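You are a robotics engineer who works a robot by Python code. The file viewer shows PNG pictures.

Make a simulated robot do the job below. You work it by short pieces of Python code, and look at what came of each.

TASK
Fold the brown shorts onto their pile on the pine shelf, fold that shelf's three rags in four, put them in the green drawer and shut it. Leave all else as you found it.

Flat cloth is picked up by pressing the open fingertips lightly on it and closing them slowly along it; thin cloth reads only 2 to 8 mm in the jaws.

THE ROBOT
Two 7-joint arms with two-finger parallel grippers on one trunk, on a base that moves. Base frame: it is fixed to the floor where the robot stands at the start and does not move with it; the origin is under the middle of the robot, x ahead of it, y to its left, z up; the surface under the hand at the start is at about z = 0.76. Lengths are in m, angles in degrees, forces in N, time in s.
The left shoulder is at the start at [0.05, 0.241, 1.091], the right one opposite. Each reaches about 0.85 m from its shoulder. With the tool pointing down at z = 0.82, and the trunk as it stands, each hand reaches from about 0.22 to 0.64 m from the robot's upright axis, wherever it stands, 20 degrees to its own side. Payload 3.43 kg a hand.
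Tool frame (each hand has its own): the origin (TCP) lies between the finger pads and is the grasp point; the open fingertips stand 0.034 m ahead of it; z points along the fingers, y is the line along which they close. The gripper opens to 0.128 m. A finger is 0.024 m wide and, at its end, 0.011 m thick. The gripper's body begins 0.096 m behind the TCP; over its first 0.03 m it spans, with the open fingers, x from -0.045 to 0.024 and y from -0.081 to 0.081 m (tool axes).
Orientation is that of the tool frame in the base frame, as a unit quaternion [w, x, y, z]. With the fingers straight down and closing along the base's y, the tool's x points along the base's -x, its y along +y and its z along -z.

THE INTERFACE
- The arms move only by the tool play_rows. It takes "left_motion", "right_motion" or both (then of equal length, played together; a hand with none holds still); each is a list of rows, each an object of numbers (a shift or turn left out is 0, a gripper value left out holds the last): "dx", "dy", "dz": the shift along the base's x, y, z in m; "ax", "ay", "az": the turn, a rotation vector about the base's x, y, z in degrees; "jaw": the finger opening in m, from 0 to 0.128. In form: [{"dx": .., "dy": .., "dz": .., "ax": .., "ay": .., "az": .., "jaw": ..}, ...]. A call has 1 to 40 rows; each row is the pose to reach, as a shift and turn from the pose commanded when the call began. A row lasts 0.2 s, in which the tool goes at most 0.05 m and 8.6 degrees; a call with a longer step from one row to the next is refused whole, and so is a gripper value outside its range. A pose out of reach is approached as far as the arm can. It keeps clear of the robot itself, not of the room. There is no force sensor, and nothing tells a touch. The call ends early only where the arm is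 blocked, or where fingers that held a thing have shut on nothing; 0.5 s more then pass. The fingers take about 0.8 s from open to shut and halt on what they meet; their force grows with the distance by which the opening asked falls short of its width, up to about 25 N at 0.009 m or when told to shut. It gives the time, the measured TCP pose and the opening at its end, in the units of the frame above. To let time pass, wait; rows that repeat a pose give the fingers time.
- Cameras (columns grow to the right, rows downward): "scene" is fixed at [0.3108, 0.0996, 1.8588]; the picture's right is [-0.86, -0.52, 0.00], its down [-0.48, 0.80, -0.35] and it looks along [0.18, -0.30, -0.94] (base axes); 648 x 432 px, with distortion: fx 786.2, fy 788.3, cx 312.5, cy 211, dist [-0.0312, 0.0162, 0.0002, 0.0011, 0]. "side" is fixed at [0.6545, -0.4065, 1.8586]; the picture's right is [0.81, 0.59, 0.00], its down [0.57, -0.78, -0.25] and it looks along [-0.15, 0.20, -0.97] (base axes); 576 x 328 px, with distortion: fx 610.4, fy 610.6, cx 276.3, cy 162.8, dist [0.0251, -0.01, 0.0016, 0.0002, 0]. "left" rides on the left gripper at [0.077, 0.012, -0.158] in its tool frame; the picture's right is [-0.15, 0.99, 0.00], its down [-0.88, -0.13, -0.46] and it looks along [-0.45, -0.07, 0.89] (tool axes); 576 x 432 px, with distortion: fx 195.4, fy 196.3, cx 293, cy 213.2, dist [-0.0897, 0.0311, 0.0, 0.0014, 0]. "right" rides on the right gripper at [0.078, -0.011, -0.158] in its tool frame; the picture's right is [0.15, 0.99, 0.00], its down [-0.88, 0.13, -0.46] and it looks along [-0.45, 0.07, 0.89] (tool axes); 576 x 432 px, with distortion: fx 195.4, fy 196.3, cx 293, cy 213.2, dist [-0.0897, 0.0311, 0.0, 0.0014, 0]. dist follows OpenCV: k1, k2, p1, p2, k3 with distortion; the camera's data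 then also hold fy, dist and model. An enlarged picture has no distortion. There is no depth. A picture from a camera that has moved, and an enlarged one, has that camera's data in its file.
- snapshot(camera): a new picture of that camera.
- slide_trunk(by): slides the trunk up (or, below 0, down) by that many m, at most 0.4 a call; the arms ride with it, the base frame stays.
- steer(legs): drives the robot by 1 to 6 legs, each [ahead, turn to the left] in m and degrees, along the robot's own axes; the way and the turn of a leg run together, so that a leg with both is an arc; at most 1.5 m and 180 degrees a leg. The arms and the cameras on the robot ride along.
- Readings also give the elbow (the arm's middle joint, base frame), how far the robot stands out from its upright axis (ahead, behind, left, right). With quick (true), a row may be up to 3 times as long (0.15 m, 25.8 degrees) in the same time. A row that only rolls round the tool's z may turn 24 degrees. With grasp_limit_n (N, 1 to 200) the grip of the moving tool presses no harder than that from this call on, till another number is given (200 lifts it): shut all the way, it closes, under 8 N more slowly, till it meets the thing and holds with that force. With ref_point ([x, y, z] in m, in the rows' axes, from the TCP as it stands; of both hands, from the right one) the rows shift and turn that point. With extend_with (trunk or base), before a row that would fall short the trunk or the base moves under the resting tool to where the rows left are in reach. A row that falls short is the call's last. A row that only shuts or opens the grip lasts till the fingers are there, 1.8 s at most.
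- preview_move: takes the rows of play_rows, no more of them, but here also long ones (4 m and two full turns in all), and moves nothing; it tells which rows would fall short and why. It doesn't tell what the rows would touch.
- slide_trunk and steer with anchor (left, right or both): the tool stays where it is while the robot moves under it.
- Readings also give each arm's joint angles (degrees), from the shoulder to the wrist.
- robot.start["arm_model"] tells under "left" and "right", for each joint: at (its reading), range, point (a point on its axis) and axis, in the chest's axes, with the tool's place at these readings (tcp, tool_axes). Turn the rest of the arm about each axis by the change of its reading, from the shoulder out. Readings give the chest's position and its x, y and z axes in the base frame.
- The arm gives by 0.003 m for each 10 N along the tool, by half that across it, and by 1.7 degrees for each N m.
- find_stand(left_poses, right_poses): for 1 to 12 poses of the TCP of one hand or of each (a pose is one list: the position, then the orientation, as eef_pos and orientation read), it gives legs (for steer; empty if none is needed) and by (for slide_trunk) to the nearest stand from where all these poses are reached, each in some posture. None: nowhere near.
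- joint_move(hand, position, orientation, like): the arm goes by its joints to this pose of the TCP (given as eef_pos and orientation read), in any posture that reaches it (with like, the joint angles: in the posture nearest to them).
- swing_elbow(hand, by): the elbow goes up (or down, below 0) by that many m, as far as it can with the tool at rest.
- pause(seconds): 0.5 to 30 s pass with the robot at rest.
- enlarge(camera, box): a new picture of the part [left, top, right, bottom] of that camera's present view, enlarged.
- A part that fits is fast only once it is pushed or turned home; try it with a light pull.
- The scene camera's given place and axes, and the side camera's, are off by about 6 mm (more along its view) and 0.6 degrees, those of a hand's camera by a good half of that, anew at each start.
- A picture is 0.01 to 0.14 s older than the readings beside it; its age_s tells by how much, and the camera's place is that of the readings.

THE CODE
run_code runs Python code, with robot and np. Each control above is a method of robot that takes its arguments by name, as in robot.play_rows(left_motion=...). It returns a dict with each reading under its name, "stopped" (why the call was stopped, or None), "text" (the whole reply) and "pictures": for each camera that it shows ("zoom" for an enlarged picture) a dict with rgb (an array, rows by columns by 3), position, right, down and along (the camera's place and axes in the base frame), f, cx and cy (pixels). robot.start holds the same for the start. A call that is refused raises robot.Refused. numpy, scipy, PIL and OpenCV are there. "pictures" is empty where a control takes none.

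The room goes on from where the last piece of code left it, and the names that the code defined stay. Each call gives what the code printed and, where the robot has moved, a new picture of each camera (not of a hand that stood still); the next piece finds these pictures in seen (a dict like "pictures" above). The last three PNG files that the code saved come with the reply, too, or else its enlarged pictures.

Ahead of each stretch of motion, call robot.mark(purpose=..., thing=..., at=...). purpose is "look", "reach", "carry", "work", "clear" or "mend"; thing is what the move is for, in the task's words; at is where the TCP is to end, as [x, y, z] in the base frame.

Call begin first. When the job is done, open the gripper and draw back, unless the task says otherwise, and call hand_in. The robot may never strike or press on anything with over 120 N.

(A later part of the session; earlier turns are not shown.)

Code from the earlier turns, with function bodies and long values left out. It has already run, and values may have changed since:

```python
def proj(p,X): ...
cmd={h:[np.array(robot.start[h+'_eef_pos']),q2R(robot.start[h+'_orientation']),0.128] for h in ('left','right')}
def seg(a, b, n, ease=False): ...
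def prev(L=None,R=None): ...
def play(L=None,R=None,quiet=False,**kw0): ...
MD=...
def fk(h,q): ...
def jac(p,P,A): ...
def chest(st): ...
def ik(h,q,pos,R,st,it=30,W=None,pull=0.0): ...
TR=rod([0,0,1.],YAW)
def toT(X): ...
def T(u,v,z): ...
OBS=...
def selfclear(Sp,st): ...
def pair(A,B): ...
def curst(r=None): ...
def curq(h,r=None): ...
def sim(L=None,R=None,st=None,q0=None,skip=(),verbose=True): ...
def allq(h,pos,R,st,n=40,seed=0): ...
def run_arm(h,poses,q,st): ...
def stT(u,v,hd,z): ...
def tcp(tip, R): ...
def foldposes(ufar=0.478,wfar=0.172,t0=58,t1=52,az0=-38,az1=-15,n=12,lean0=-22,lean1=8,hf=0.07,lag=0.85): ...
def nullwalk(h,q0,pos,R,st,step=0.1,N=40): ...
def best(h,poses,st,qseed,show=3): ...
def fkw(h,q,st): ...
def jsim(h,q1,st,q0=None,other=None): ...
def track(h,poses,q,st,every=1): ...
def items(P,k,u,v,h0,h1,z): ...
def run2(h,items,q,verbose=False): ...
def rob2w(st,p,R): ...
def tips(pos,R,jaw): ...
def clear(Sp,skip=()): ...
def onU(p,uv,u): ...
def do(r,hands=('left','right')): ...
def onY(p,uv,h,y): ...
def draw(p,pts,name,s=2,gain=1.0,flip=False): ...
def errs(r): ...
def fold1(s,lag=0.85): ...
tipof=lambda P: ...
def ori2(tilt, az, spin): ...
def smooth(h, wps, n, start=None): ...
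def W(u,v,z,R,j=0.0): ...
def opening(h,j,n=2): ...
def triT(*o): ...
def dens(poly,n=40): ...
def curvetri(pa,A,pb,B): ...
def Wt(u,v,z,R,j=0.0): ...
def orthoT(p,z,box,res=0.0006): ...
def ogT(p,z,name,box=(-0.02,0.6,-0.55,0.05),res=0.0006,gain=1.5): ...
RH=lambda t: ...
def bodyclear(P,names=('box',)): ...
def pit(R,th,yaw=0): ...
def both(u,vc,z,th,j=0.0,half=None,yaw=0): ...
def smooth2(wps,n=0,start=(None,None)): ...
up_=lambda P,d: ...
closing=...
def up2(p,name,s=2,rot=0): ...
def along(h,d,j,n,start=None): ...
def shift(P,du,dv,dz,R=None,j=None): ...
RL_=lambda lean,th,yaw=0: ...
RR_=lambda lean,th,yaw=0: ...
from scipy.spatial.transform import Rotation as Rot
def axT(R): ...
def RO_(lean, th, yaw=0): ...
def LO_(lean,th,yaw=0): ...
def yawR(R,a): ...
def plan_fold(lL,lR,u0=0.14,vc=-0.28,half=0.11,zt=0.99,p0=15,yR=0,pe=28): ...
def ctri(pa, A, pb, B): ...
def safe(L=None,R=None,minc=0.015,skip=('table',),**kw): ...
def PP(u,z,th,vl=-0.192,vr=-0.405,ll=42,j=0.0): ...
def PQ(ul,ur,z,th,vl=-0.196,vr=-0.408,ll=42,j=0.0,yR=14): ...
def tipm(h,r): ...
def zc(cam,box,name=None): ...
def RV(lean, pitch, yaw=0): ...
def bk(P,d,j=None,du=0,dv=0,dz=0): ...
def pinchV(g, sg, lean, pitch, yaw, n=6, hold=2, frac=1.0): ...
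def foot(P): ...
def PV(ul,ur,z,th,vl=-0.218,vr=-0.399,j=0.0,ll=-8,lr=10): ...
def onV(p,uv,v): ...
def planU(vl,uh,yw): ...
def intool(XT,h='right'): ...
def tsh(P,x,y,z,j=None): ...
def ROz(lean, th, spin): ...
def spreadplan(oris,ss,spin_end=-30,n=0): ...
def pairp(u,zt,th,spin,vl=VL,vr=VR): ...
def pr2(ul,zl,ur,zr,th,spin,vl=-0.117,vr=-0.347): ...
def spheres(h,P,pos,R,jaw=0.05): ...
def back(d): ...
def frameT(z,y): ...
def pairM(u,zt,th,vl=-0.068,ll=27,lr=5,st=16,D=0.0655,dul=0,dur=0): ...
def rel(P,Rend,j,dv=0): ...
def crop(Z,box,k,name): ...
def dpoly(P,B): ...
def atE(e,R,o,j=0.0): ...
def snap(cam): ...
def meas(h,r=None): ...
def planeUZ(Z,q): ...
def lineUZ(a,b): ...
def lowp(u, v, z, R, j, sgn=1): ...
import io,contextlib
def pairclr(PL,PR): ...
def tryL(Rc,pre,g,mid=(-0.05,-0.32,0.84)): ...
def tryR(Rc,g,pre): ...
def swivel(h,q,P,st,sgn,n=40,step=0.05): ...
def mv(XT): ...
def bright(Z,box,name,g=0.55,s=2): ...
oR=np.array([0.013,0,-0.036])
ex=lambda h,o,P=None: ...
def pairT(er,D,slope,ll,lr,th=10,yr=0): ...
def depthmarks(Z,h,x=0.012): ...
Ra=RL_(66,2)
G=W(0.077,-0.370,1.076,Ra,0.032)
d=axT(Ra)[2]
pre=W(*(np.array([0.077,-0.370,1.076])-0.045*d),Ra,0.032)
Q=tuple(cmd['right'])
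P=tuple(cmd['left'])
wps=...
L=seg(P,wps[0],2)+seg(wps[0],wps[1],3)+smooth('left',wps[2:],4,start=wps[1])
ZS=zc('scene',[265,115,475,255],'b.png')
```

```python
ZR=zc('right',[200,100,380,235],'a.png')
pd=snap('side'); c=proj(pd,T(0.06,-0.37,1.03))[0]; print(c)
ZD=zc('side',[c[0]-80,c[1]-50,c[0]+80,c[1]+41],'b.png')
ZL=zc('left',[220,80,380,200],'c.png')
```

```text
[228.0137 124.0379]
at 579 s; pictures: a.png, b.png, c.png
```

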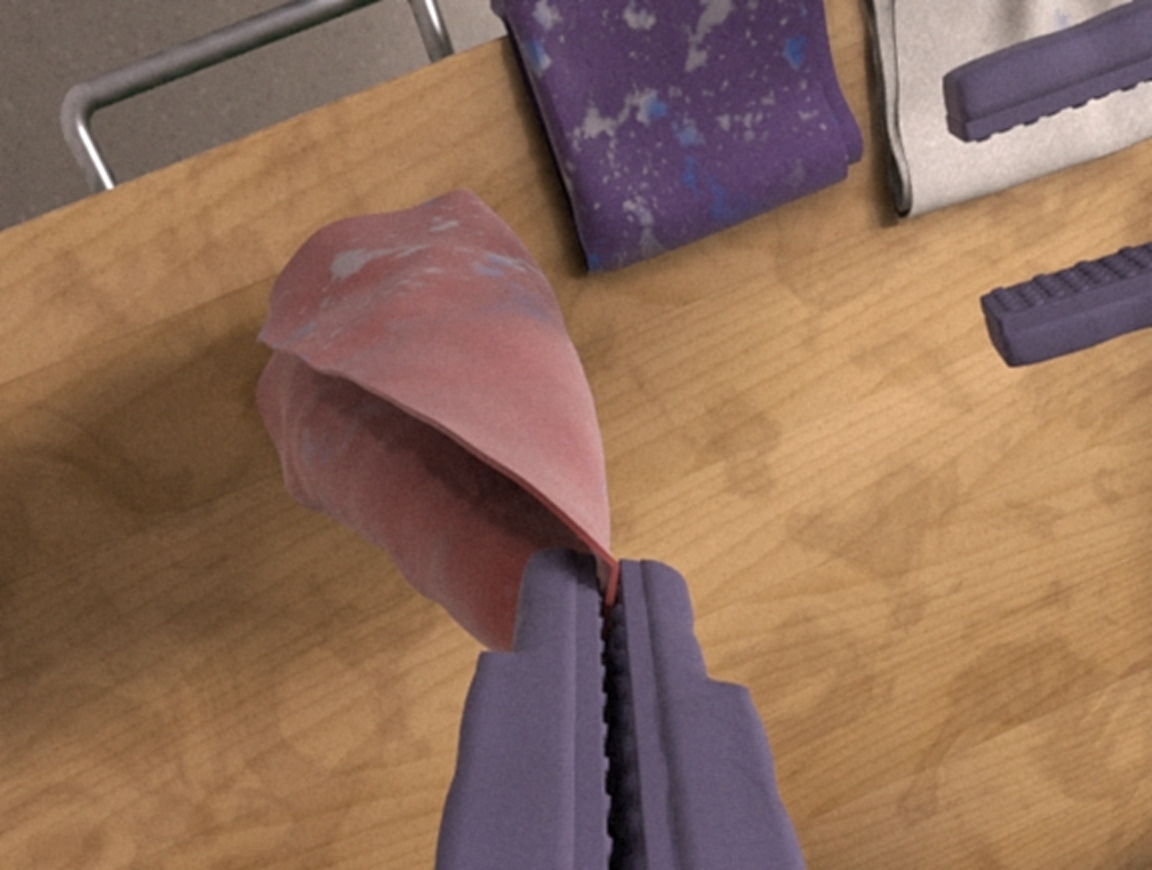

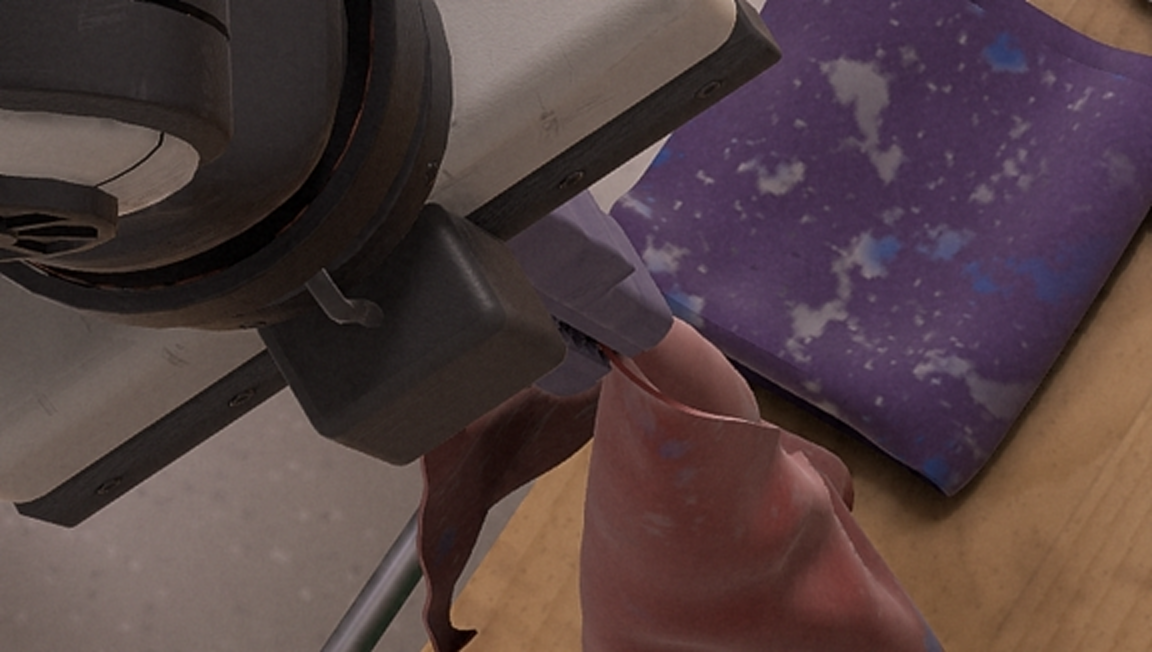

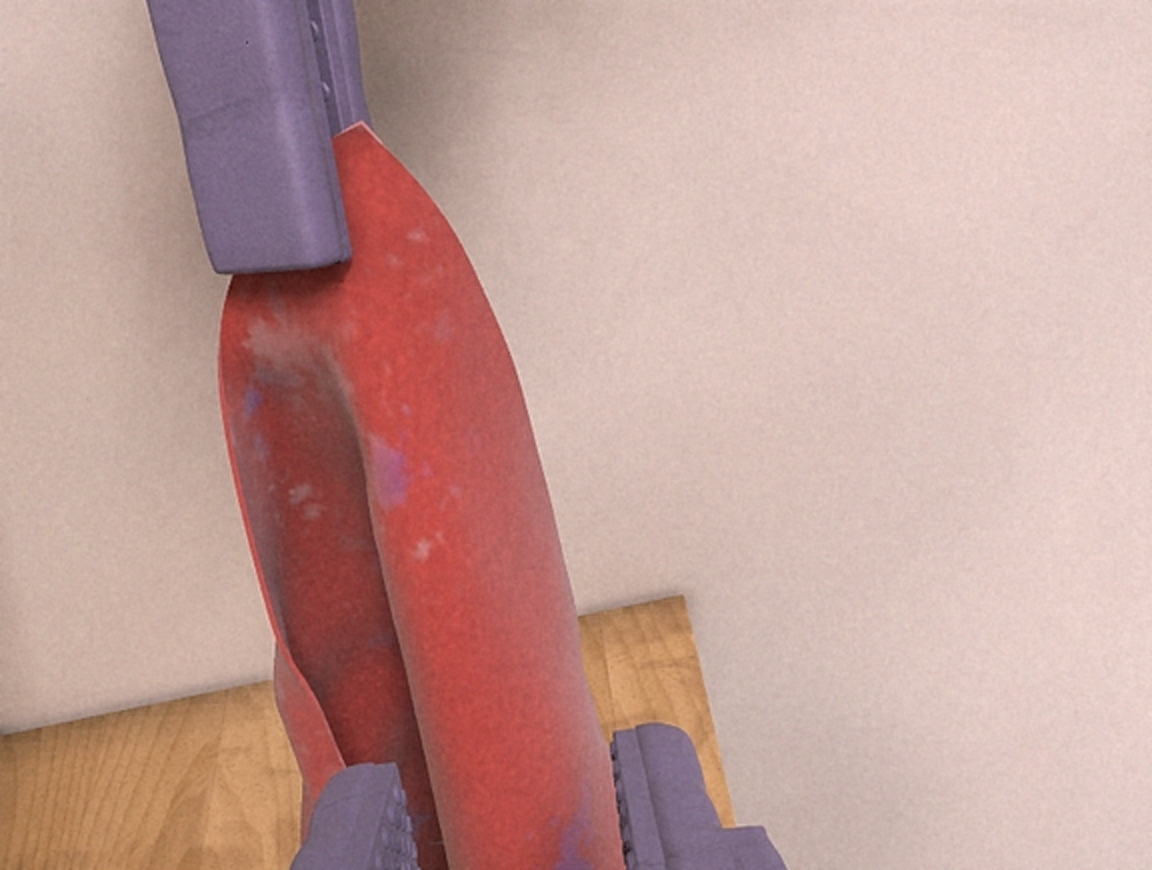

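```python
print('R vs S'); a=ctri(ZR,[(612,565),(550,505),(480,457),(400,405),(330,375),(290,352),(262,340)],ZS,[(645,12),(735,85),(762,130),(763,210),(757,235),(763,265),(745,340),(750,420),(762,500),(750,560)])
print('R vs L'); b=ctri(ZR,[(612,565),(550,505),(480,457),(400,405)],ZL,[(360,122),(430,200),(475,275),(515,370),(550,500),(580,620),(610,750)])
print('D vs R'); c=ctri(ZD,[(422,460),(425,490),(420,530),(432,590),(425,610),(430,640)],ZR,[(612,565),(550,505),(480,457),(400,405),(330,375),(290,352),(262,340)])
```

```text
R vs S
(612, 565) [ 0.061 -0.387  1.144] 0.0001
(550, 505) [ 0.054 -0.391  1.13 ] 0.0
(480, 457) [ 0.049 -0.397  1.109] 0.0
(400, 405) [ 0.046 -0.405  1.065] 0.0
(330, 375) [ 0.046 -0.416  1.011] 0.0
(290, 352) [ 0.048 -0.425  0.949] 0.0
(262, 340) [ 0.047 -0.432  0.913] 0.0001
R vs L
(612, 565) [ 0.062 -0.387  1.144] 0.0001
(550, 505) [ 0.055 -0.39   1.128] 0.0
(480, 457) [ 0.05  -0.396  1.105] 0.0
(400, 405) [ 0.048 -0.404  1.059] 0.0
D vs R
(422, 460) [ 0.044 -0.413  1.032] 0.0001
(425, 490) [ 0.044 -0.416  1.018] 0.0
(420, 530) [ 0.043 -0.42   0.999] 0.0
(432, 590) [ 0.045 -0.424  0.967] 0.0
(425, 610) [ 0.044 -0.427  0.958] 0.0
(430, 640) [ 0.044 -0.429  0.942] 0.0
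at 579 s; pictures: none, as the robot has not moved
```

```python
Q=tuple(cmd['right'])
def yawed(Q,a,uvz): 
    return W(*uvz,Rot.from_euler('z',a,degrees=True)*Q[1],0.0)
for a in (-140,-155):
    Q2=yawed(Q,a,(0.06,-0.415,1.125))
    c,s=np.cos(np.radians(a)),np.sin(np.radians(a)); off=np.array([-0.033,-0.040]); B=np.array([0.06,-0.415])+np.array([[c,-s],[s,c]])@off
    yl=264+a-90
    print(a,'B',B,'left yaw',yl)
    Rl=RL_(85,0,yl); d=axT(Rl)[2]; print(axT(Rl))
    G=W(B[0]+0.022*d[0],B[1]+0.022*d[1],0.935,Rl,0.03)
    pre=W(B[0]-0.06*d[0],B[1]-0.06*d[1],0.95,Rl,0.03)
    R=seg(Q,Q2,22,ease=True); L=seg(tuple(cmd['left']),pre,22,ease=True)
    q,_=sim(L=L,R=R); sim(L=seg(pre,G,4),R=[Q2]*4,q0=q)
```

```text
-140 B [ 0.0596 -0.3631] left yaw 34
[[ 0.05 -0.07  1.  ]
 [-0.83 -0.56 -0.  ]
 [ 0.56 -0.83 -0.09]]
{'r.lim': (2.142, 21)} n 22
  q {'left': array([  21.,   21.,  -50.,  100., -136.,   12.,  -14.]), 'right': array([103.,  23., -81.,  70., -97., 113.,  29.])}
{'r.lim': (2.142, 0)} n 4
  q {'left': array([  31.,   10.,  -57.,   81., -134.,    7.,  -16.]), 'right': array([103.,  23., -81.,  70., -97., 113.,  29.])}
-155 B [ 0.073  -0.3648] left yaw 19
[[ 0.03 -0.08  1.  ]
 [-0.95 -0.33 -0.  ]
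 [ 0.32 -0.94 -0.09]]
{'r.lim': (2.286, 21)} n 22
  q {'left': array([ 33.,  22., -50.,  83., -64.,  28., -79.]), 'right': array([106.,  20., -86.,  64., -93., 113.,  41.])}
{'r.lim': (2.286, 0)} n 4
  q {'left': array([ 37.,   7., -50.,  65., -64.,  28., -86.]), 'right': array([106.,  20., -86.,  64., -93., 113.,  41.])}
at 579 s; pictures: none, as the robot has not moved
```

```python
for h in MD: print(h,np.degrees(MD[h]['rng']).round(0).tolist())
def aimz(R,z):
    z=TR@np.array(z,float); z/=np.linalg.norm(z); z0=R.apply([0,0,1]); ax=np.cross(z0,z); s=np.linalg.norm(ax)
    return Rot.from_rotvec(ax/s*np.arcsin(s))*R
a=-155
Rr=aimz(Rot.from_euler('z',a,degrees=True)*Q[1],(0.10,-0.10,-0.99)); print(axT(Rr))
Q2=W(0.055,-0.415,1.122,Rr,0.0)
B=np.array([0.068,-0.365])
for lean,yl in ((90,15),(95,15),(95,5),(100,10)):
    Rl=RL_(lean,0,yl); d=axT(Rl)[2]
    G=W(B[0]+0.022*d[0],B[1]+0.022*d[1],0.93,Rl,0.03)
    pre=W(B[0]-0.06*d[0],B[1]-0.06*d[1],0.94,Rl,0.03)
    R=seg(Q,Q2,24,ease=True); L=seg(tuple(cmd['left']),pre,24,ease=True)
    print(lean,yl); q,_=sim(L=L,R=R); sim(L=seg(pre,G,4),R=[Q2]*4,q0=q)
# fold-1 reach for the left with various leans
for ll in (0,8,15,22):
    for (u,zt,th) in ((-0.04,0.98,9),(0.165,0.864,17),(0.03,0.80,31)):
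        PL=atE((u,-0.385,zt),RL_(ll,th),np.array([0.012,0,-0.022])); PR=atE((u,-0.595,zt),RR_(22,th),oR)
        with contextlib.redirect_stdout(io.StringIO()):
            q,d=sim(L=[PL]*4,R=[PR]*4,q0={'left':np.radians([65,15,-55,60,-90,70,-30]),'right':np.radians([90,20,-90,85,-80,70,-40])})
        print(ll,u,zt,d['l.err'],d['l.lim'],d['l.self'],'|',d['r.err'],d['r.wallR'],d['pair'],np.degrees(q['left']).round(0))
```

```text
left [[-66.0, 170.0], [-23.0, 147.0], [-147.0, 147.0], [2.0, 144.0], [-164.0, 164.0], [-115.0, 115.0], [-172.0, 172.0]]
right [[-66.0, 170.0], [-23.0, 147.0], [-147.0, 147.0], [2.0, 144.0], [-164.0, 164.0], [-115.0, 115.0], [-172.0, 172.0]]
[[ 0.99 -0.03  0.1 ]
 [-0.04 -0.99  0.1 ]
 [ 0.1  -0.1  -0.99]]
90 15
{'r.lim': (6.302, 23)} n 24
  q {'left': array([ 30.,  16., -43.,  73., -55.,  40., -95.]), 'right': array([102.,  29., -79.,  74., -92., 109.,  44.])}
{'r.lim': (6.302, 3)} n 4
  q {'left': array([  36.,    3.,  -44.,   56.,  -56.,   39., -101.]), 'right': array([102.,  29., -79.,  74., -92., 109.,  44.])}
95 15
{'r.lim': (6.302, 23)} n 24
  q {'left': array([  28.,   13.,  -38.,   68.,  -51.,   45., -103.]), 'right': array([102.,  29., -79.,  74., -92., 109.,  44.])}
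{'r.lim': (6.302, 3)} n 4
  q {'left': array([  35.,   -1.,  -39.,   50.,  -51.,   45., -111.]), 'right': array([102.,  29., -79.,  74., -92., 109.,  44.])}
95 5
{'r.lim': (6.302, 23)} n 24
  q {'left': array([  39.,    9.,  -40.,   49.,  -47.,   62., -107.]), 'right': array([102.,  29., -79.,  74., -92., 109.,  44.])}
{'r.lim': (6.302, 3)} n 4
  q {'left': array([  46.,   -5.,  -40.,   28.,  -47.,   62., -115.]), 'right': array([102.,  29., -79.,  74., -92., 109.,  44.])}
100 10
{'l.white': (0.045, 23), 'r.lim': (6.302, 23)} n 24
  q {'left': array([  32.,    8.,  -36.,   53.,  -45.,   58., -111.]), 'right': array([102.,  29., -79.,  74., -92., 109.,  44.])}
{'l.white': (0.041, 1), 'l.purple': (0.035, 3), 'r.lim': (6.302, 3)} n 4
  q {'left': array([  41.,   -6.,  -36.,   30.,  -45.,   60., -121.]), 'right': array([102.,  29., -79.,  74., -92., 109.,  44.])}
0 -0.04 0.98 (-0.0, 3) (3.646, 0) (0.13, 0) | (-0.0, 3) (-0.002, 3) (0.089, 3) [  84.  -19.  -82.   58. -109.   94.  -11.]
0 0.165 0.864 (-0.21, 0) (24.439, 3) (0.155, 0) | (-0.035, 3) (0.055, 3) (0.089, 3) [  68.    1.  -67.   46. -131.   75.  -47.]
0 0.03 0.8 (-0.031, 0) (7.78, 0) (0.113, 3) | (-0.0, 3) (0.024, 3) (0.089, 3) [  64.  -15.  -97.   58. -144.   73.   -2.]
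8 -0.04 0.98 (-0.0, 3) (10.815, 3) (0.146, 0) | (-0.0, 3) (-0.002, 3) (0.114, 0) [  81.  -12.  -80.   68. -110.   88.   -9.]
8 0.165 0.864 (-0.145, 0) (24.538, 0) (0.145, 0) | (-0.035, 3) (0.055, 3) (0.114, 0) [  63.    2.  -66.   63. -134.   79.  -35.]
8 0.03 0.8 (-0.0, 3) (7.979, 3) (0.107, 3) | (-0.0, 3) (0.024, 3) (0.114, 0) [  61.  -15.  -94.   55. -146.   64.   -5.]
15 -0.04 0.98 (-0.0, 3) (16.363, 0) (0.153, 0) | (-0.0, 3) (-0.002, 3) (0.137, 0) [  78.   -7.  -78.   76. -111.   83.   -9.]
15 0.165 0.864 (-0.123, 3) (24.649, 3) (0.144, 0) | (-0.035, 3) (0.055, 3) (0.137, 0) [  62.    2.  -65.   61. -131.   72.  -38.]
15 0.03 0.8 (-0.0, 3) (13.982, 0) (0.11, 3) | (-0.0, 3) (0.024, 3) (0.137, 0) [  59.   -9.  -91.   62. -149.   59.   -7.]
22 -0.04 0.98 (-0.0, 3) (21.336, 3) (0.159, 3) | (-0.0, 3) (-0.002, 3) (0.16, 0) [  75.   -2.  -76.   81. -113.   78.  -10.]
22 0.165 0.864 (-0.068, 0) (16.13, 3) (0.134, 3) | (-0.035, 3) (0.055, 3) (0.16, 0) [  65.   -7.  -66.   44. -123.   61.  -46.]
22 0.03 0.8 (-0.0, 3) (13.2, 3) (0.111, 3) | (-0.0, 3) (0.024, 3) (0.16, 0) [  55.   -4.  -87.   66. -151.   52.  -11.]
at 579 s; pictures: none, as the robot has not moved
```

```python
print(curst()); print(OBS)
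```

```text
(-0.1284, -0.0858, 1.7, 1.2267)
{'table': ([0, -0.8, 0.62], [0.6, 0, 0.76]), 'shelf': ([0.282, -0.8, 1.1], [0.6, 0.01, 1.12]), 'wallR': ([-2, -2, 0], [2, -0.797, 3]), 'wallB': ([0.6, -2, 0], [2, 2, 3]), 'box': ([0.116, 0.026, 0.6], [0.48, 0.2, 0.891]), 'blueshelf': ([0.36, 0.01, 1.04], [0.6, 0.9, 1.17]), 'pile': ([0.305, -0.34, 1.11], [0.58, -0.02, 1.185]), 'handle': ([-0.04, -0.485, 0.68], [0, -0.315, 0.7]), 'red': ([-0.02, -0.48, 0.735], [0.11, -0.33, 0.795]), 'white': ([-0.005, -0.158, 0.76], [0.14, -0.015, 0.782]), 'purple': ([-0.025, -0.308, 0.735], [0.1, -0.172, 0.782])}
at 579 s; pictures: none, as the robot has not moved
```

```python
del OBS['red']
def pairF(u,zt,th,vl=-0.375,D=0.205,ll=15,lr=24,ol=None):
    ol=np.array([0.012,0,-0.022]) if ol is None else ol
    return (atE((u,vl,zt),RL_(ll,th),ol),atE((u,vl-D,zt),RR_(lr,th),oR))
keys=[(-0.045,1.03,9),(-0.04,0.98,9),(-0.005,0.973,10),(0.04,0.966,12),(0.095,0.943,14),(0.133,0.905,16),(0.165,0.864,17),(0.125,0.862,20),(0.07,0.854,25),(0.028,0.828,29),(-0.005,0.80,31)]
def testF(st,qr,ql=(70,5,-70,75,-110,80,-10),**kw):
    wp=[pairF(*k,**kw) for k in keys]
    L,R=smooth2(wp[1:],start=wp[0])
    with contextlib.redirect_stdout(io.StringIO()):
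        q,_=sim(L=[wp[0][0]]*4,R=[wp[0][1]]*4,st=st,q0={'left':np.radians(ql),'right':np.radians(qr)})
        q2,d=sim(L=L,R=R,st=st,q0=q)
    print({k:(float(v[0]),v[1]) for k,v in d.items() if k in('l.err','r.err','l.lim','r.lim','l.self','r.self','r.wallR','l.shelf','r.shelf','l.purple')},np.degrees(q['right']).round(0))
c0=toT(np.array([-0.1284,-0.0858,0])); print(c0)
for du,hd in ((0.06,1.7),(0.09,1.7),(0.12,1.7),(0.09,-5)):
  for lr in (18,26):
    print(du,hd,lr,end=' ')
    testF(stT(c0[0]+du,c0[1]-0.003,hd,1.2267),(70,0,-45,95,-110,60,-10),lr=lr)
```

```text
[-0.4938 -0.1873  0.    ]
0.06 1.7 18 {'l.err': (-0.0, 13), 'l.lim': (6.704, 7), 'l.shelf': (0.106, 7), 'l.purple': (0.046, 13), 'l.self': (0.118, 13), 'r.err': (-0.0, 13), 'r.lim': (36.691, 0), 'r.shelf': (0.112, 7), 'r.wallR': (-0.015, 0), 'r.self': (0.257, 8)} [ 61.  86. -56. 108. -76.  81. -73.]
0.06 1.7 26 {'l.err': (-0.0, 13), 'l.lim': (6.704, 7), 'l.shelf': (0.106, 7), 'l.purple': (0.046, 13), 'l.self': (0.118, 13), 'r.err': (-0.0, 13), 'r.lim': (32.516, 4), 'r.shelf': (0.115, 6), 'r.wallR': (-0.015, 0), 'r.self': (0.239, 8)} [ 38.  85. -34. 103. -69.  81. -80.]
0.09 1.7 18 {'l.err': (-0.0, 13), 'l.lim': (7.634, 13), 'l.shelf': (0.106, 7), 'l.purple': (0.046, 13), 'l.self': (0.099, 13), 'r.err': (-0.0, 13), 'r.lim': (30.972, 0), 'r.shelf': (0.112, 7), 'r.wallR': (-0.017, 0), 'r.self': (0.262, 13)} [ 76.  92. -73. 114. -74.  79. -73.]
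0.09 1.7 26 {'l.err': (-0.0, 13), 'l.lim': (7.634, 13), 'l.shelf': (0.106, 7), 'l.purple': (0.046, 13), 'l.self': (0.099, 13), 'r.err': (-0.0, 13), 'r.lim': (35.125, 4), 'r.shelf': (0.115, 6), 'r.wallR': (-0.017, 0), 'r.self': (0.252, 8)} [ 33.  95. -35. 109. -62.  73. -83.]
0.12 1.7 18 {'l.err': (-0.0, 13), 'l.lim': (6.198, 13), 'l.shelf': (0.106, 7), 'l.purple': (0.046, 13), 'l.self': (0.069, 13), 'r.err': (-0.0, 13), 'r.lim': (25.679, 0), 'r.shelf': (0.112, 7), 'r.wallR': (-0.017, 1), 'r.self': (0.244, 13)} [ 76.  98. -74. 119. -73.  77. -74.]
0.12 1.7 26 {'l.err': (-0.0, 13), 'l.lim': (6.198, 13), 'l.shelf': (0.106, 7), 'l.purple': (0.046, 13), 'l.self': (0.069, 13), 'r.err': (-0.0, 13), 'r.lim': (30.996, 0), 'r.shelf': (0.115, 6), 'r.wallR': (-0.016, 2), 'r.self': (0.264, 13)} [ 52. 100. -56. 114. -61.  72. -85.]
0.09 -5 18 {'l.err': (-0.0, 13), 'l.lim': (5.505, 13), 'l.shelf': (0.106, 7), 'l.purple': (0.046, 13), 'l.self': (0.108, 13), 'r.err': (-0.0, 13), 'r.lim': (36.009, 0), 'r.shelf': (0.112, 7), 'r.wallR': (-0.017, 0), 'r.self': (0.243, 8)} [ 64.  78. -57. 109. -79.  85. -72.]
0.09 -5 26 {'l.err': (-0.0, 13), 'l.lim': (5.505, 13), 'l.shelf': (0.106, 7), 'l.purple': (0.046, 13), 'l.self': (0.108, 13), 'r.err': (-0.0, 13), 'r.lim': (30.495, 3), 'r.shelf': (0.115, 6), 'r.wallR': (-0.013, 0), 'r.self': (0.226, 8)} [ 45.  76. -36. 104. -75.  87. -77.]
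at 579 s; pictures: none, as the robot has not moved
```

```python
for du in (0.05,0.08):
  st=stT(c0[0]+du,c0[1]-0.003,1.7,1.2267)
  for lr in (12,18):
    for qr in ((100,25,-110,85,-80,60,-40),(80,25,-110,110,-110,80,-20),(70,15,-115,110,-130,80,-20)):
        print(du,lr,qr,end=' '); testF(st,qr,lr=lr,vl=-0.37)
```

```text
0.05 12 (100, 25, -110, 85, -80, 60, -40) {'l.err': (-0.0, 13), 'l.lim': (5.572, 7), 'l.shelf': (0.106, 7), 'l.purple': (0.041, 13), 'l.self': (0.12, 13), 'r.err': (-0.0, 13), 'r.lim': (20.732, 12), 'r.shelf': (0.11, 7), 'r.wallR': (-0.013, 0), 'r.self': (0.265, 7)} [ 115.   83. -112.  110.  -79.   78.  -67.]
0.05 12 (80, 25, -110, 110, -110, 80, -20) {'l.err': (-0.0, 13), 'l.lim': (5.572, 7), 'l.shelf': (0.106, 7), 'l.purple': (0.041, 13), 'l.self': (0.12, 13), 'r.err': (-0.0, 13), 'r.lim': (34.545, 0), 'r.shelf': (0.11, 7), 'r.wallR': (-0.014, 0), 'r.self': (0.266, 7)} [100.  83. -96. 110. -80.  80. -67.]
0.05 12 (70, 15, -115, 110, -130, 80, -20) {'l.err': (-0.0, 13), 'l.lim': (5.572, 7), 'l.shelf': (0.106, 7), 'l.purple': (0.041, 13), 'l.self': (0.12, 13), 'r.err': (-0.0, 13), 'r.lim': (34.545, 0), 'r.shelf': (0.11, 7), 'r.wallR': (-0.014, 0), 'r.self': (0.266, 7)} [ 99.  83. -95. 110. -80.  80. -67.]
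0.05 18 (100, 25, -110, 85, -80, 60, -40) {'l.err': (-0.0, 13), 'l.lim': (5.572, 7), 'l.shelf': (0.106, 7), 'l.purple': (0.041, 13), 'l.self': (0.12, 13), 'r.err': (-0.0, 13), 'r.lim': (25.566, 13), 'r.shelf': (0.112, 7), 'r.wallR': (-0.014, 0), 'r.self': (0.264, 8)} [ 111.   84. -109.  107.  -73.   77.  -73.]
0.05 18 (80, 25, -110, 110, -110, 80, -20) {'l.err': (-0.0, 13), 'l.lim': (5.572, 7), 'l.shelf': (0.106, 7), 'l.purple': (0.041, 13), 'l.self': (0.12, 13), 'r.err': (-0.0, 13), 'r.lim': (37.991, 0), 'r.shelf': (0.112, 7), 'r.wallR': (-0.015, 0), 'r.self': (0.264, 8)} [ 98.  84. -95. 107. -74.  78. -73.]
0.05 18 (70, 15, -115, 110, -130, 80, -20) {'l.err': (-0.0, 13), 'l.lim': (5.572, 7), 'l.shelf': (0.106, 7), 'l.purple': (0.041, 13), 'l.self': (0.12, 13), 'r.err': (-0.0, 13), 'r.lim': (37.991, 0), 'r.shelf': (0.112, 7), 'r.wallR': (-0.015, 0), 'r.self': (0.264, 8)} [ 97.  84. -94. 107. -74.  78. -73.]
0.08 12 (100, 25, -110, 85, -80, 60, -40) {'l.err': (-0.0, 13), 'l.lim': (7.84, 13), 'l.shelf': (0.106, 7), 'l.purple': (0.041, 13), 'l.self': (0.108, 13), 'r.err': (-0.0, 13), 'r.lim': (18.513, 12), 'r.shelf': (0.11, 7), 'r.wallR': (-0.017, 0), 'r.self': (0.252, 13)} [ 116.   88. -111.  116.  -80.   81.  -66.]
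0.08 12 (80, 25, -110, 110, -110, 80, -20) {'l.err': (-0.0, 13), 'l.lim': (7.84, 13), 'l.shelf': (0.106, 7), 'l.purple': (0.041, 13), 'l.self': (0.108, 13), 'r.err': (-0.0, 13), 'r.lim': (28.601, 0), 'r.shelf': (0.11, 7), 'r.wallR': (-0.017, 0), 'r.self': (0.252, 13)} [100.  88. -95. 116. -80.  81. -66.]
0.08 12 (70, 15, -115, 110, -130, 80, -20) {'l.err': (-0.0, 13), 'l.lim': (7.84, 13), 'l.shelf': (0.106, 7), 'l.purple': (0.041, 13), 'l.self': (0.108, 13), 'r.err': (-0.0, 13), 'r.lim': (28.601, 0), 'r.shelf': (0.11, 7), 'r.wallR': (-0.017, 0), 'r.self': (0.252, 13)} [ 99.  88. -94. 116. -80.  81. -66.]
0.08 18 (100, 25, -110, 85, -80, 60, -40) {'l.err': (-0.0, 13), 'l.lim': (7.84, 13), 'l.shelf': (0.106, 7), 'l.purple': (0.041, 13), 'l.self': (0.108, 13), 'r.err': (-0.0, 13), 'r.lim': (20.569, 13), 'r.shelf': (0.112, 7), 'r.wallR': (-0.017, 0), 'r.self': (0.265, 13)} [ 113.   90. -109.  112.  -74.   79.  -72.]
0.08 18 (80, 25, -110, 110, -110, 80, -20) {'l.err': (-0.0, 13), 'l.lim': (7.84, 13), 'l.shelf': (0.106, 7), 'l.purple': (0.041, 13), 'l.self': (0.108, 13), 'r.err': (-0.0, 13), 'r.lim': (32.108, 0), 'r.shelf': (0.112, 7), 'r.wallR': (-0.017, 0), 'r.self': (0.265, 13)} [ 98.  90. -94. 112. -75.  79. -72.]
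0.08 18 (70, 15, -115, 110, -130, 80, -20) {'l.err': (-0.0, 13), 'l.lim': (7.84, 13), 'l.shelf': (0.106, 7), 'l.purple': (0.041, 13), 'l.self': (0.108, 13), 'r.err': (-0.0, 13), 'r.lim': (32.108, 0), 'r.shelf': (0.112, 7), 'r.wallR': (-0.017, 0), 'r.self': (0.265, 13)} [ 97.  90. -94. 112. -75.  79. -72.]
at 579 s; pictures: none, as the robot has not moved
```

```python
for du in (0.0,0.05):
  st=stT(c0[0]+du,c0[1]-0.003,1.7,1.2267)
  for k in (keys[0],keys[1],keys[-1]):
    P=pairF(*k,lr=18,vl=-0.37)[1]
    q=np.radians([100,60,-95,100,-80,80,-60.])
    for _ in range(3): q,e,_p=ik('right',q,P[0],P[1],st)
    print(du,k,e.round(4))
    for o in swivel('right',q,P,st,-1,n=40,step=0.1)[::4]: print('   ',o)
```

```text
0.0 (-0.045, 1.03, 9) 0.0
    (array([ 93.,  75., -90.,  96., -74.,  79., -75.]), array([-0.371, -0.732,  1.232]), -0.005, 0.316)
    (array([ 79.,  75., -73.,  96., -78.,  83., -74.]), array([-0.369, -0.732,  1.213]), -0.005, 0.316)
    (array([ 65.,  73., -56.,  96., -82.,  87., -73.]), array([-0.367, -0.729,  1.192]), -0.002, 0.313)
    (array([ 52.,  69., -39.,  96., -87.,  93., -72.]), array([-0.362, -0.723,  1.165]), 0.004, 0.307)
    (array([ 43.,  62., -22.,  96., -94., 101., -72.]), array([-0.352, -0.71 ,  1.129]), 0.017, 0.294)
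    (array([  38.,   53.,   -9.,   96., -103.,  111.,  -74.]), array([-0.334, -0.683,  1.088]), 0.044, 0.269)
    (array([  37.,   50.,   -6.,   96., -106.,  114.,  -75.]), array([-0.328, -0.675,  1.078]), 0.052, 0.262)
    (array([  37.,   50.,   -6.,   96., -106.,  114.,  -75.]), array([-0.328, -0.675,  1.078]), 0.052, 0.262)
    (array([  37.,   50.,   -6.,   96., -106.,  114.,  -75.]), array([-0.328, -0.675,  1.078]), 0.052, 0.262)
    (array([  37.,   50.,   -6.,   96., -106.,  114.,  -75.]), array([-0.328, -0.675,  1.078]), 0.052, 0.262)
0.0 (-0.04, 0.98, 9) 0.0
    (array([ 88.,  74., -93.,  94., -76.,  72., -77.]), array([-0.365, -0.731,  1.222]), -0.004, 0.315)
    (array([ 74.,  74., -75.,  94., -80.,  76., -76.]), array([-0.366, -0.73 ,  1.202]), -0.003, 0.314)
    (array([ 60.,  72., -58.,  94., -84.,  80., -75.]), array([-0.367, -0.728,  1.18 ]), -0.001, 0.312)
    (array([ 47.,  69., -41.,  94., -89.,  86., -75.]), array([-0.365, -0.722,  1.153]), 0.005, 0.306)
    (array([ 37.,  62., -25.,  94., -96.,  94., -75.]), array([-0.36 , -0.708,  1.117]), 0.019, 0.292)
    (array([  32.,   53.,  -10.,   94., -106.,  104.,  -77.]), array([-0.348, -0.683,  1.075]), 0.044, 0.267)
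    (array([  31.,   42.,    1.,   94., -117.,  114.,  -81.]), array([-0.33 , -0.647,  1.039]), 0.08, 0.234)
    (array([  31.,   42.,    1.,   94., -117.,  114.,  -81.]), array([-0.33 , -0.647,  1.039]), 0.08, 0.234)
    (array([  31.,   42.,    1.,   94., -117.,  114.,  -81.]), array([-0.33 , -0.647,  1.039]), 0.08, 0.234)
    (array([  31.,   42.,    1.,   94., -117.,  114.,  -81.]), array([-0.33 , -0.647,  1.039]), 0.08, 0.234)
0.0 (-0.005, 0.8, 31) 0.0
    (array([  63.,   69., -100.,   87.,  -78.,   21.,  -94.]), array([-0.353, -0.72 ,  1.164]), 0.007, 0.305)
    (array([ 50.,  69., -82.,  87., -85.,  26., -92.]), array([-0.367, -0.72 ,  1.145]), 0.007, 0.304)
    (array([ 37.,  67., -65.,  87., -90.,  31., -91.]), array([-0.379, -0.717,  1.123]), 0.01, 0.301)
    (array([ 25.,  64., -48.,  87., -96.,  37., -92.]), array([-0.393, -0.709,  1.098]), 0.018, 0.294)
    (array([  15.,   58.,  -31.,   87., -103.,   45.,  -94.]), array([-0.406, -0.695,  1.066]), 0.032, 0.28)
    (array([   9.,   50.,  -15.,   87., -110.,   54.,  -97.]), array([-0.415, -0.668,  1.027]), 0.059, 0.254)
    (array([   6.,   39.,   -2.,   87., -119.,   64., -103.]), array([-0.417, -0.629,  0.989]), 0.083, 0.215)
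    (array([   7.,   27.,   10.,   87., -129.,   74., -110.]), array([-0.406, -0.581,  0.958]), 0.083, 0.167)
    (array([  11.,   16.,   22.,   87., -140.,   83., -119.]), array([-0.385, -0.531,  0.94 ]), 0.083, 0.115)
    (array([  16.,    6.,   33.,   87., -151.,   89., -128.]), array([-0.355, -0.482,  0.937]), 0.083, 0.067)
0.05 (-0.045, 1.03, 9) 0.0001
    (array([ 94.,  84., -91., 107., -75.,  79., -73.]), array([-0.368, -0.742,  1.23 ]), -0.015, 0.302)
    (array([ 78.,  84., -74., 107., -76.,  80., -72.]), array([-0.367, -0.742,  1.222]), -0.015, 0.302)
    (array([ 63.,  83., -57., 107., -77.,  82., -72.]), array([-0.367, -0.741,  1.212]), -0.014, 0.302)
    (array([ 48.,  81., -40., 107., -79.,  85., -71.]), array([-0.365, -0.74 ,  1.199]), -0.013, 0.302)
    (array([ 34.,  77., -23., 107., -83.,  90., -71.]), array([-0.361, -0.737,  1.175]), -0.01, 0.302)
    (array([ 26.,  69.,  -8., 107., -89.,  99., -70.]), array([-0.35 , -0.724,  1.132]), 0.003, 0.302)
    (array([ 25.,  56.,   3., 107., -99., 112., -71.]), array([-0.327, -0.696,  1.08 ]), 0.031, 0.28)
    (array([  25.,   54.,    4.,  107., -101.,  114.,  -71.]), array([-0.323, -0.69 ,  1.072]), 0.037, 0.274)
    (array([  25.,   54.,    4.,  107., -101.,  114.,  -71.]), array([-0.323, -0.69 ,  1.072]), 0.037, 0.274)
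    (array([  25.,   54.,    4.,  107., -101.,  114.,  -71.]), array([-0.323, -0.69 ,  1.072]), 0.037, 0.274)
0.05 (-0.04, 0.98, 9) 0.0
    (array([ 88.,  83., -94., 105., -77.,  71., -75.]), array([-0.362, -0.741,  1.224]), -0.014, 0.306)
    (array([ 73.,  83., -77., 105., -78.,  73., -75.]), array([-0.363, -0.741,  1.214]), -0.014, 0.306)
    (array([ 57.,  82., -60., 105., -80.,  75., -74.]), array([-0.364, -0.74 ,  1.203]), -0.013, 0.306)
    (array([ 43.,  80., -43., 105., -82.,  78., -74.]), array([-0.364, -0.739,  1.189]), -0.012, 0.306)
    (array([ 29.,  77., -26., 105., -86.,  83., -73.]), array([-0.364, -0.735,  1.165]), -0.008, 0.306)
    (array([ 20.,  68., -11., 105., -93.,  91., -73.]), array([-0.359, -0.723,  1.123]), 0.004, 0.306)
    (array([  18.,   56.,    1.,  105., -102.,  104.,  -75.]), array([-0.345, -0.695,  1.07 ]), 0.032, 0.28)
    (array([  19.,   46.,    8.,  105., -111.,  114.,  -78.]), array([-0.327, -0.663,  1.033]), 0.064, 0.247)
    (array([  19.,   46.,    8.,  105., -111.,  114.,  -78.]), array([-0.327, -0.663,  1.033]), 0.064, 0.247)
    (array([  19.,   46.,    8.,  105., -111.,  114.,  -78.]), array([-0.327, -0.663,  1.033]), 0.064, 0.247)
0.05 (-0.005, 0.8, 31) 0.0
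    (array([  64.,   76., -105.,   96.,  -85.,   17.,  -88.]), array([-0.336, -0.733,  1.181]), -0.006, 0.285)
    (array([ 50.,  76., -88.,  96., -89.,  20., -87.]), array([-0.347, -0.733,  1.167]), -0.006, 0.285)
    (array([ 35.,  76., -71.,  96., -92.,  24., -87.]), array([-0.358, -0.732,  1.153]), -0.005, 0.285)
    (array([ 21.,  74., -54.,  96., -95.,  28., -88.]), array([-0.37 , -0.728,  1.136]), -0.001, 0.285)
    (array([  9.,  70., -36.,  96., -99.,  34., -89.]), array([-0.384, -0.721,  1.112]), 0.006, 0.285)
    (array([  -1.,   62.,  -20.,   96., -104.,   42.,  -92.]), array([-0.401, -0.706,  1.077]), 0.021, 0.285)
    (array([  -5.,   52.,   -6.,   96., -111.,   53.,  -96.]), array([-0.414, -0.675,  1.032]), 0.052, 0.263)
    (array([  -5.,   39.,    6.,   96., -119.,   65., -103.]), array([-0.417, -0.631,  0.987]), 0.083, 0.219)
    (array([  -3.,   27.,   16.,   96., -127.,   75., -110.]), array([-0.405, -0.578,  0.952]), 0.083, 0.166)
    (array([   2.,   15.,   26.,   96., -137.,   85., -119.]), array([-0.38 , -0.524,  0.931]), 0.083, 0.11)
at 579 s; pictures: none, as the robot has not moved
```

```python
Rl=RL_(93,0,15); d=axT(Rl)[2]
pre=W(B[0]-0.065*d[0],B[1]-0.065*d[1]+0.005,0.945,Rl,0.034)
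R=seg(Q,Q2,24,ease=True)
L0=tuple(cmd['left'])
mid=W(0.05,-0.265,1.02,RL_(78,2,8),0.034)
L=smooth('left',[mid,pre],24)
safe(L=L,R=R)
p=prev(L=L,R=R); assert 'every row is in reach' in p['text']
robot.mark(purpose='mend',thing='red rag',at=pre[0].tolist())
play(L=L,R=R,grasp_limit_n=200)
ZL=zc('left',[150,40,450,265],'a.png'); ZS=zc('scene',[265,115,475,255],'b.png'); ZR=zc('right',[200,100,380,235],'c.png')
```

```text
{'r.lim': (6.302, 23)} n 24
  q {'left': array([ 28.,  16., -40.,  72., -52.,  42., -99.]), 'right': array([102.,  29., -79.,  74., -92., 109.,  44.])}
every row is in reach
t 585.9 stopped None base [-0.1286, -0.0897, 1.7] chest [-0.1285, -0.0859, 1.2265] out [0.64, 0.28, 0.39, 0.44]
  left [0.4109, -0.1228, 0.9433] z_t [ 0.33 -0.94  0.05] gap 0.0339 elbow [0.066, 0.235, 0.967] q [27.6, 16.3, -39.9, 72.9, -52.1, 42.1, -98.6]
  right [0.4324, -0.2693, 1.1552] z_t [ 0.11 -0.09 -0.99] gap 0.0018 elbow [0.199, -0.451, 1.31] q [107.2, 28.9, -87.5, 74.0, -86.7, 103.9, 44.0]
at 587 s; pictures: scene, right, left, side, a.png, b.png, c.png
```

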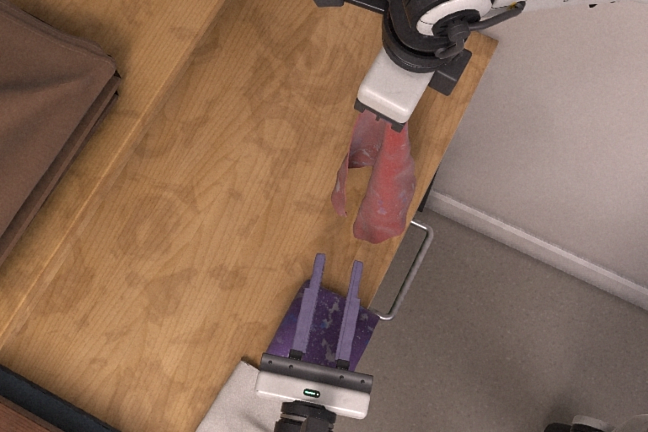

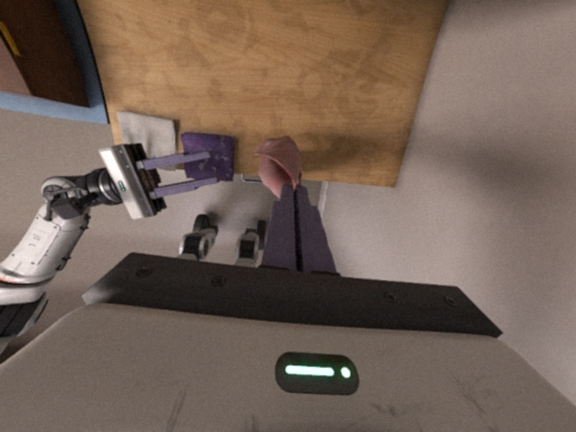

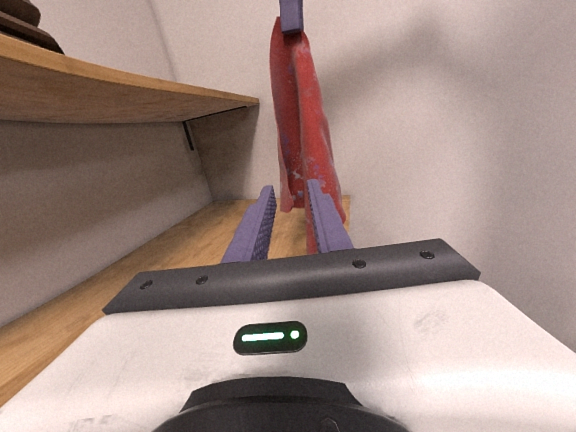

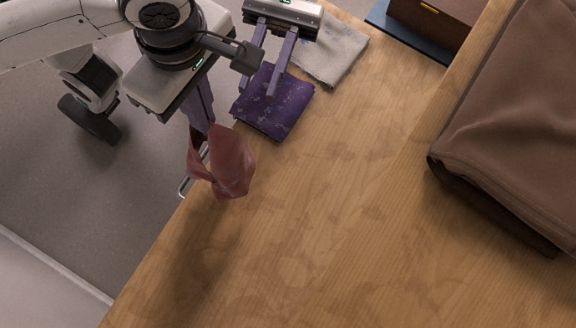

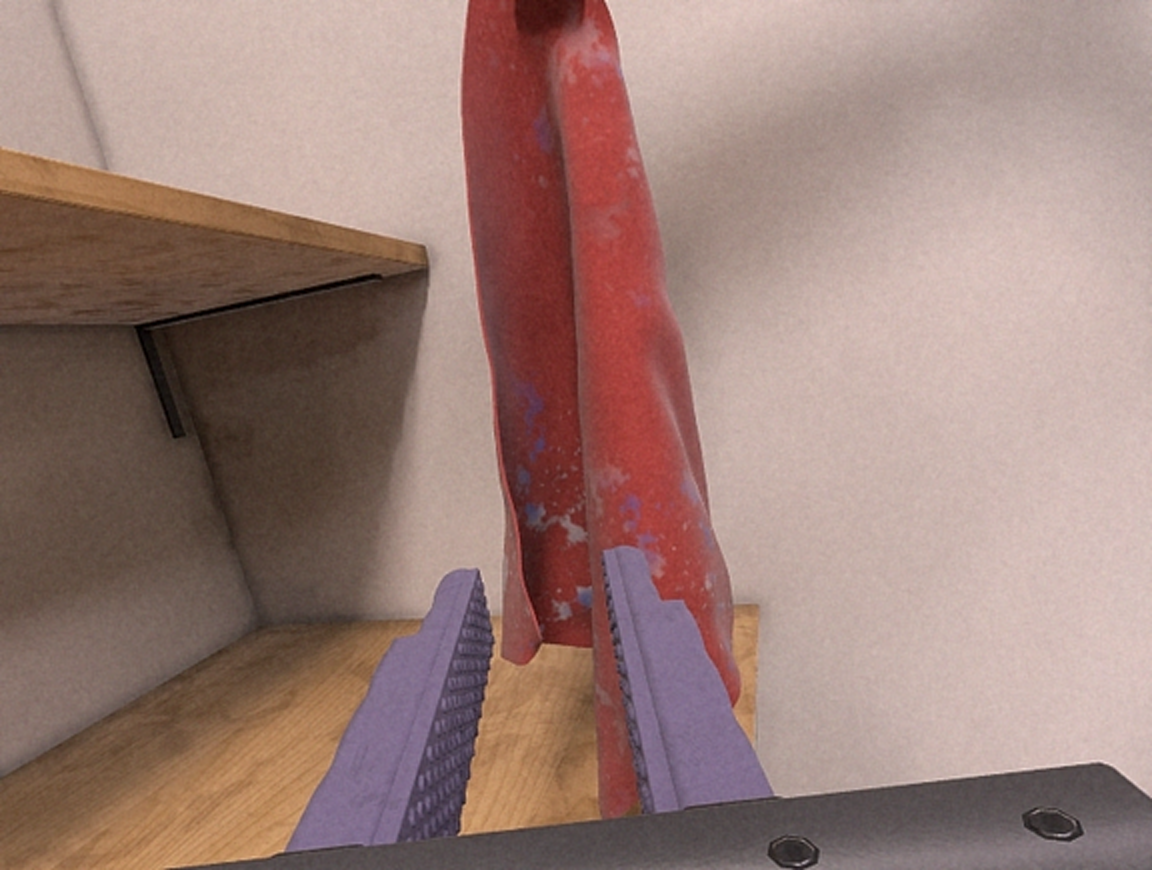

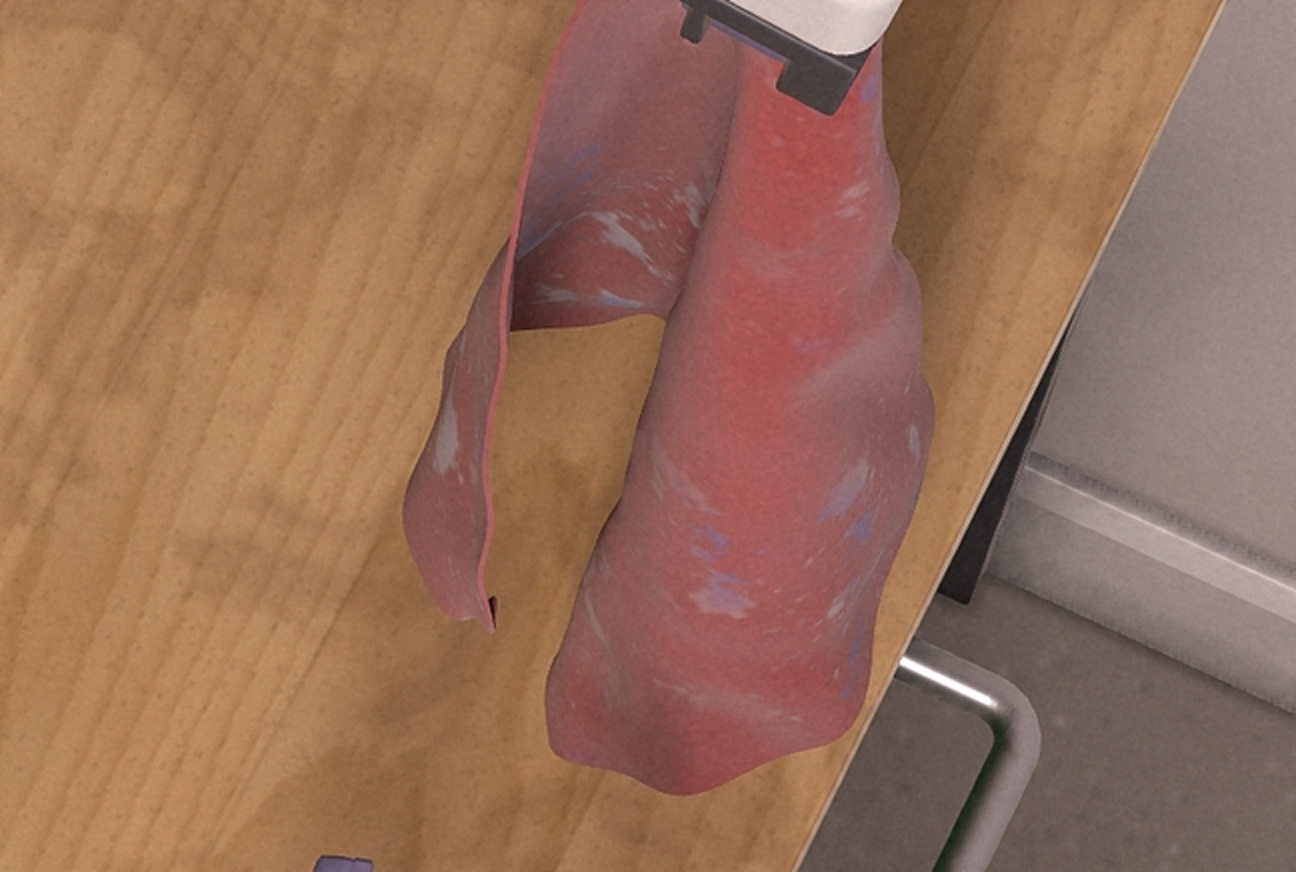

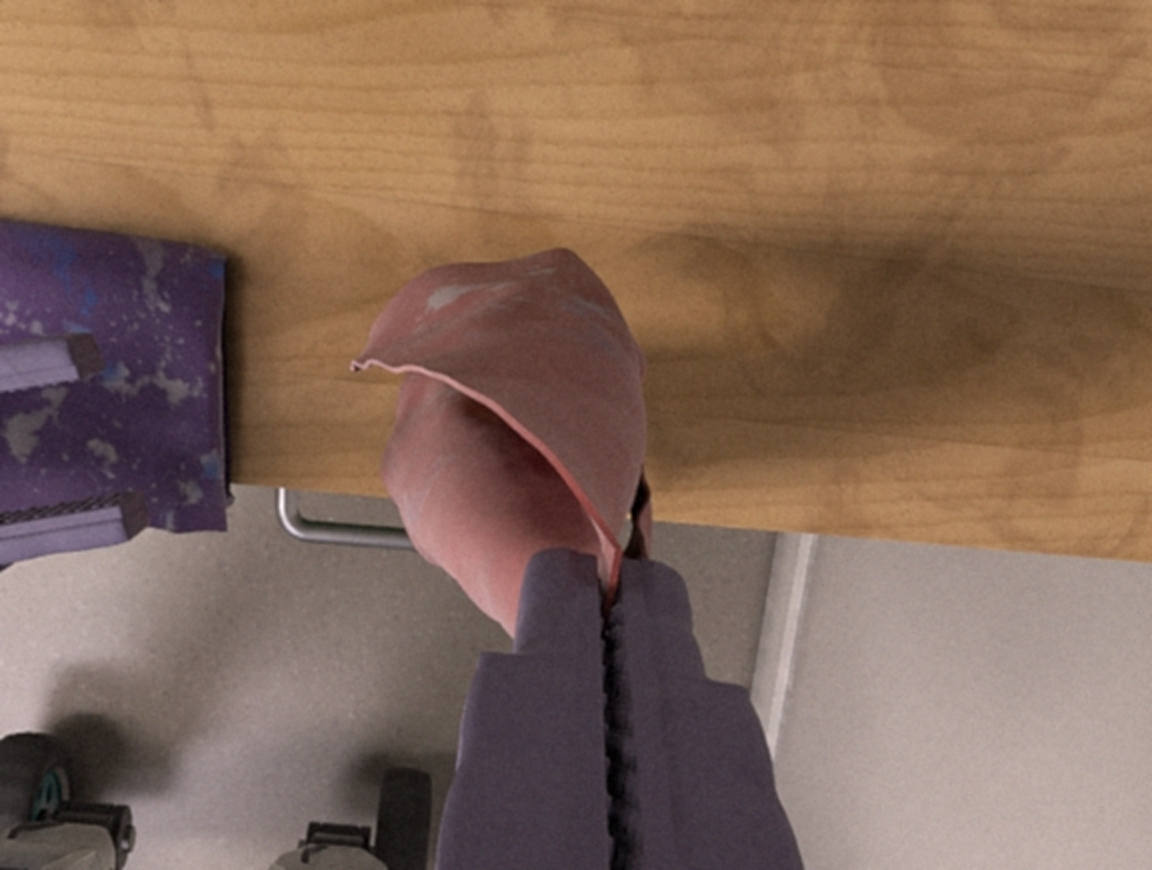

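```python
a=ctri(ZL,[(483,330),(497,430),(512,510),(522,570),(530,610),(541,640)],ZS,[(575,0),(540,120),(515,240),(500,370),(485,460),(490,540),(480,590),(493,630)])
ZL2=zc('left',[255,175,335,235],'a.png'); ZS2=zc('scene',[315,185,375,225],'b.png')
pd=snap('side'); c=proj(pd,T(0.068,-0.37,0.92))[0]; print(c)
ZD=zc('side',[c[0]-45,c[1]-30,c[0]+60,c[1]+30],'c.png')
```

```text
(483, 330) [ 0.075 -0.351  1.024] 0.0017
(497, 430) [ 0.081 -0.365  0.992] 0.0022
(512, 510) [ 0.086 -0.378  0.959] 0.0019
(522, 570) [ 0.089 -0.386  0.932] 0.0018
(530, 610) [ 0.092 -0.395  0.91 ] 0.0015
(541, 640) [ 0.094 -0.404  0.891] 0.0001
[237.4744 148.1485]
at 587 s; pictures: a.png, b.png, c.png
```

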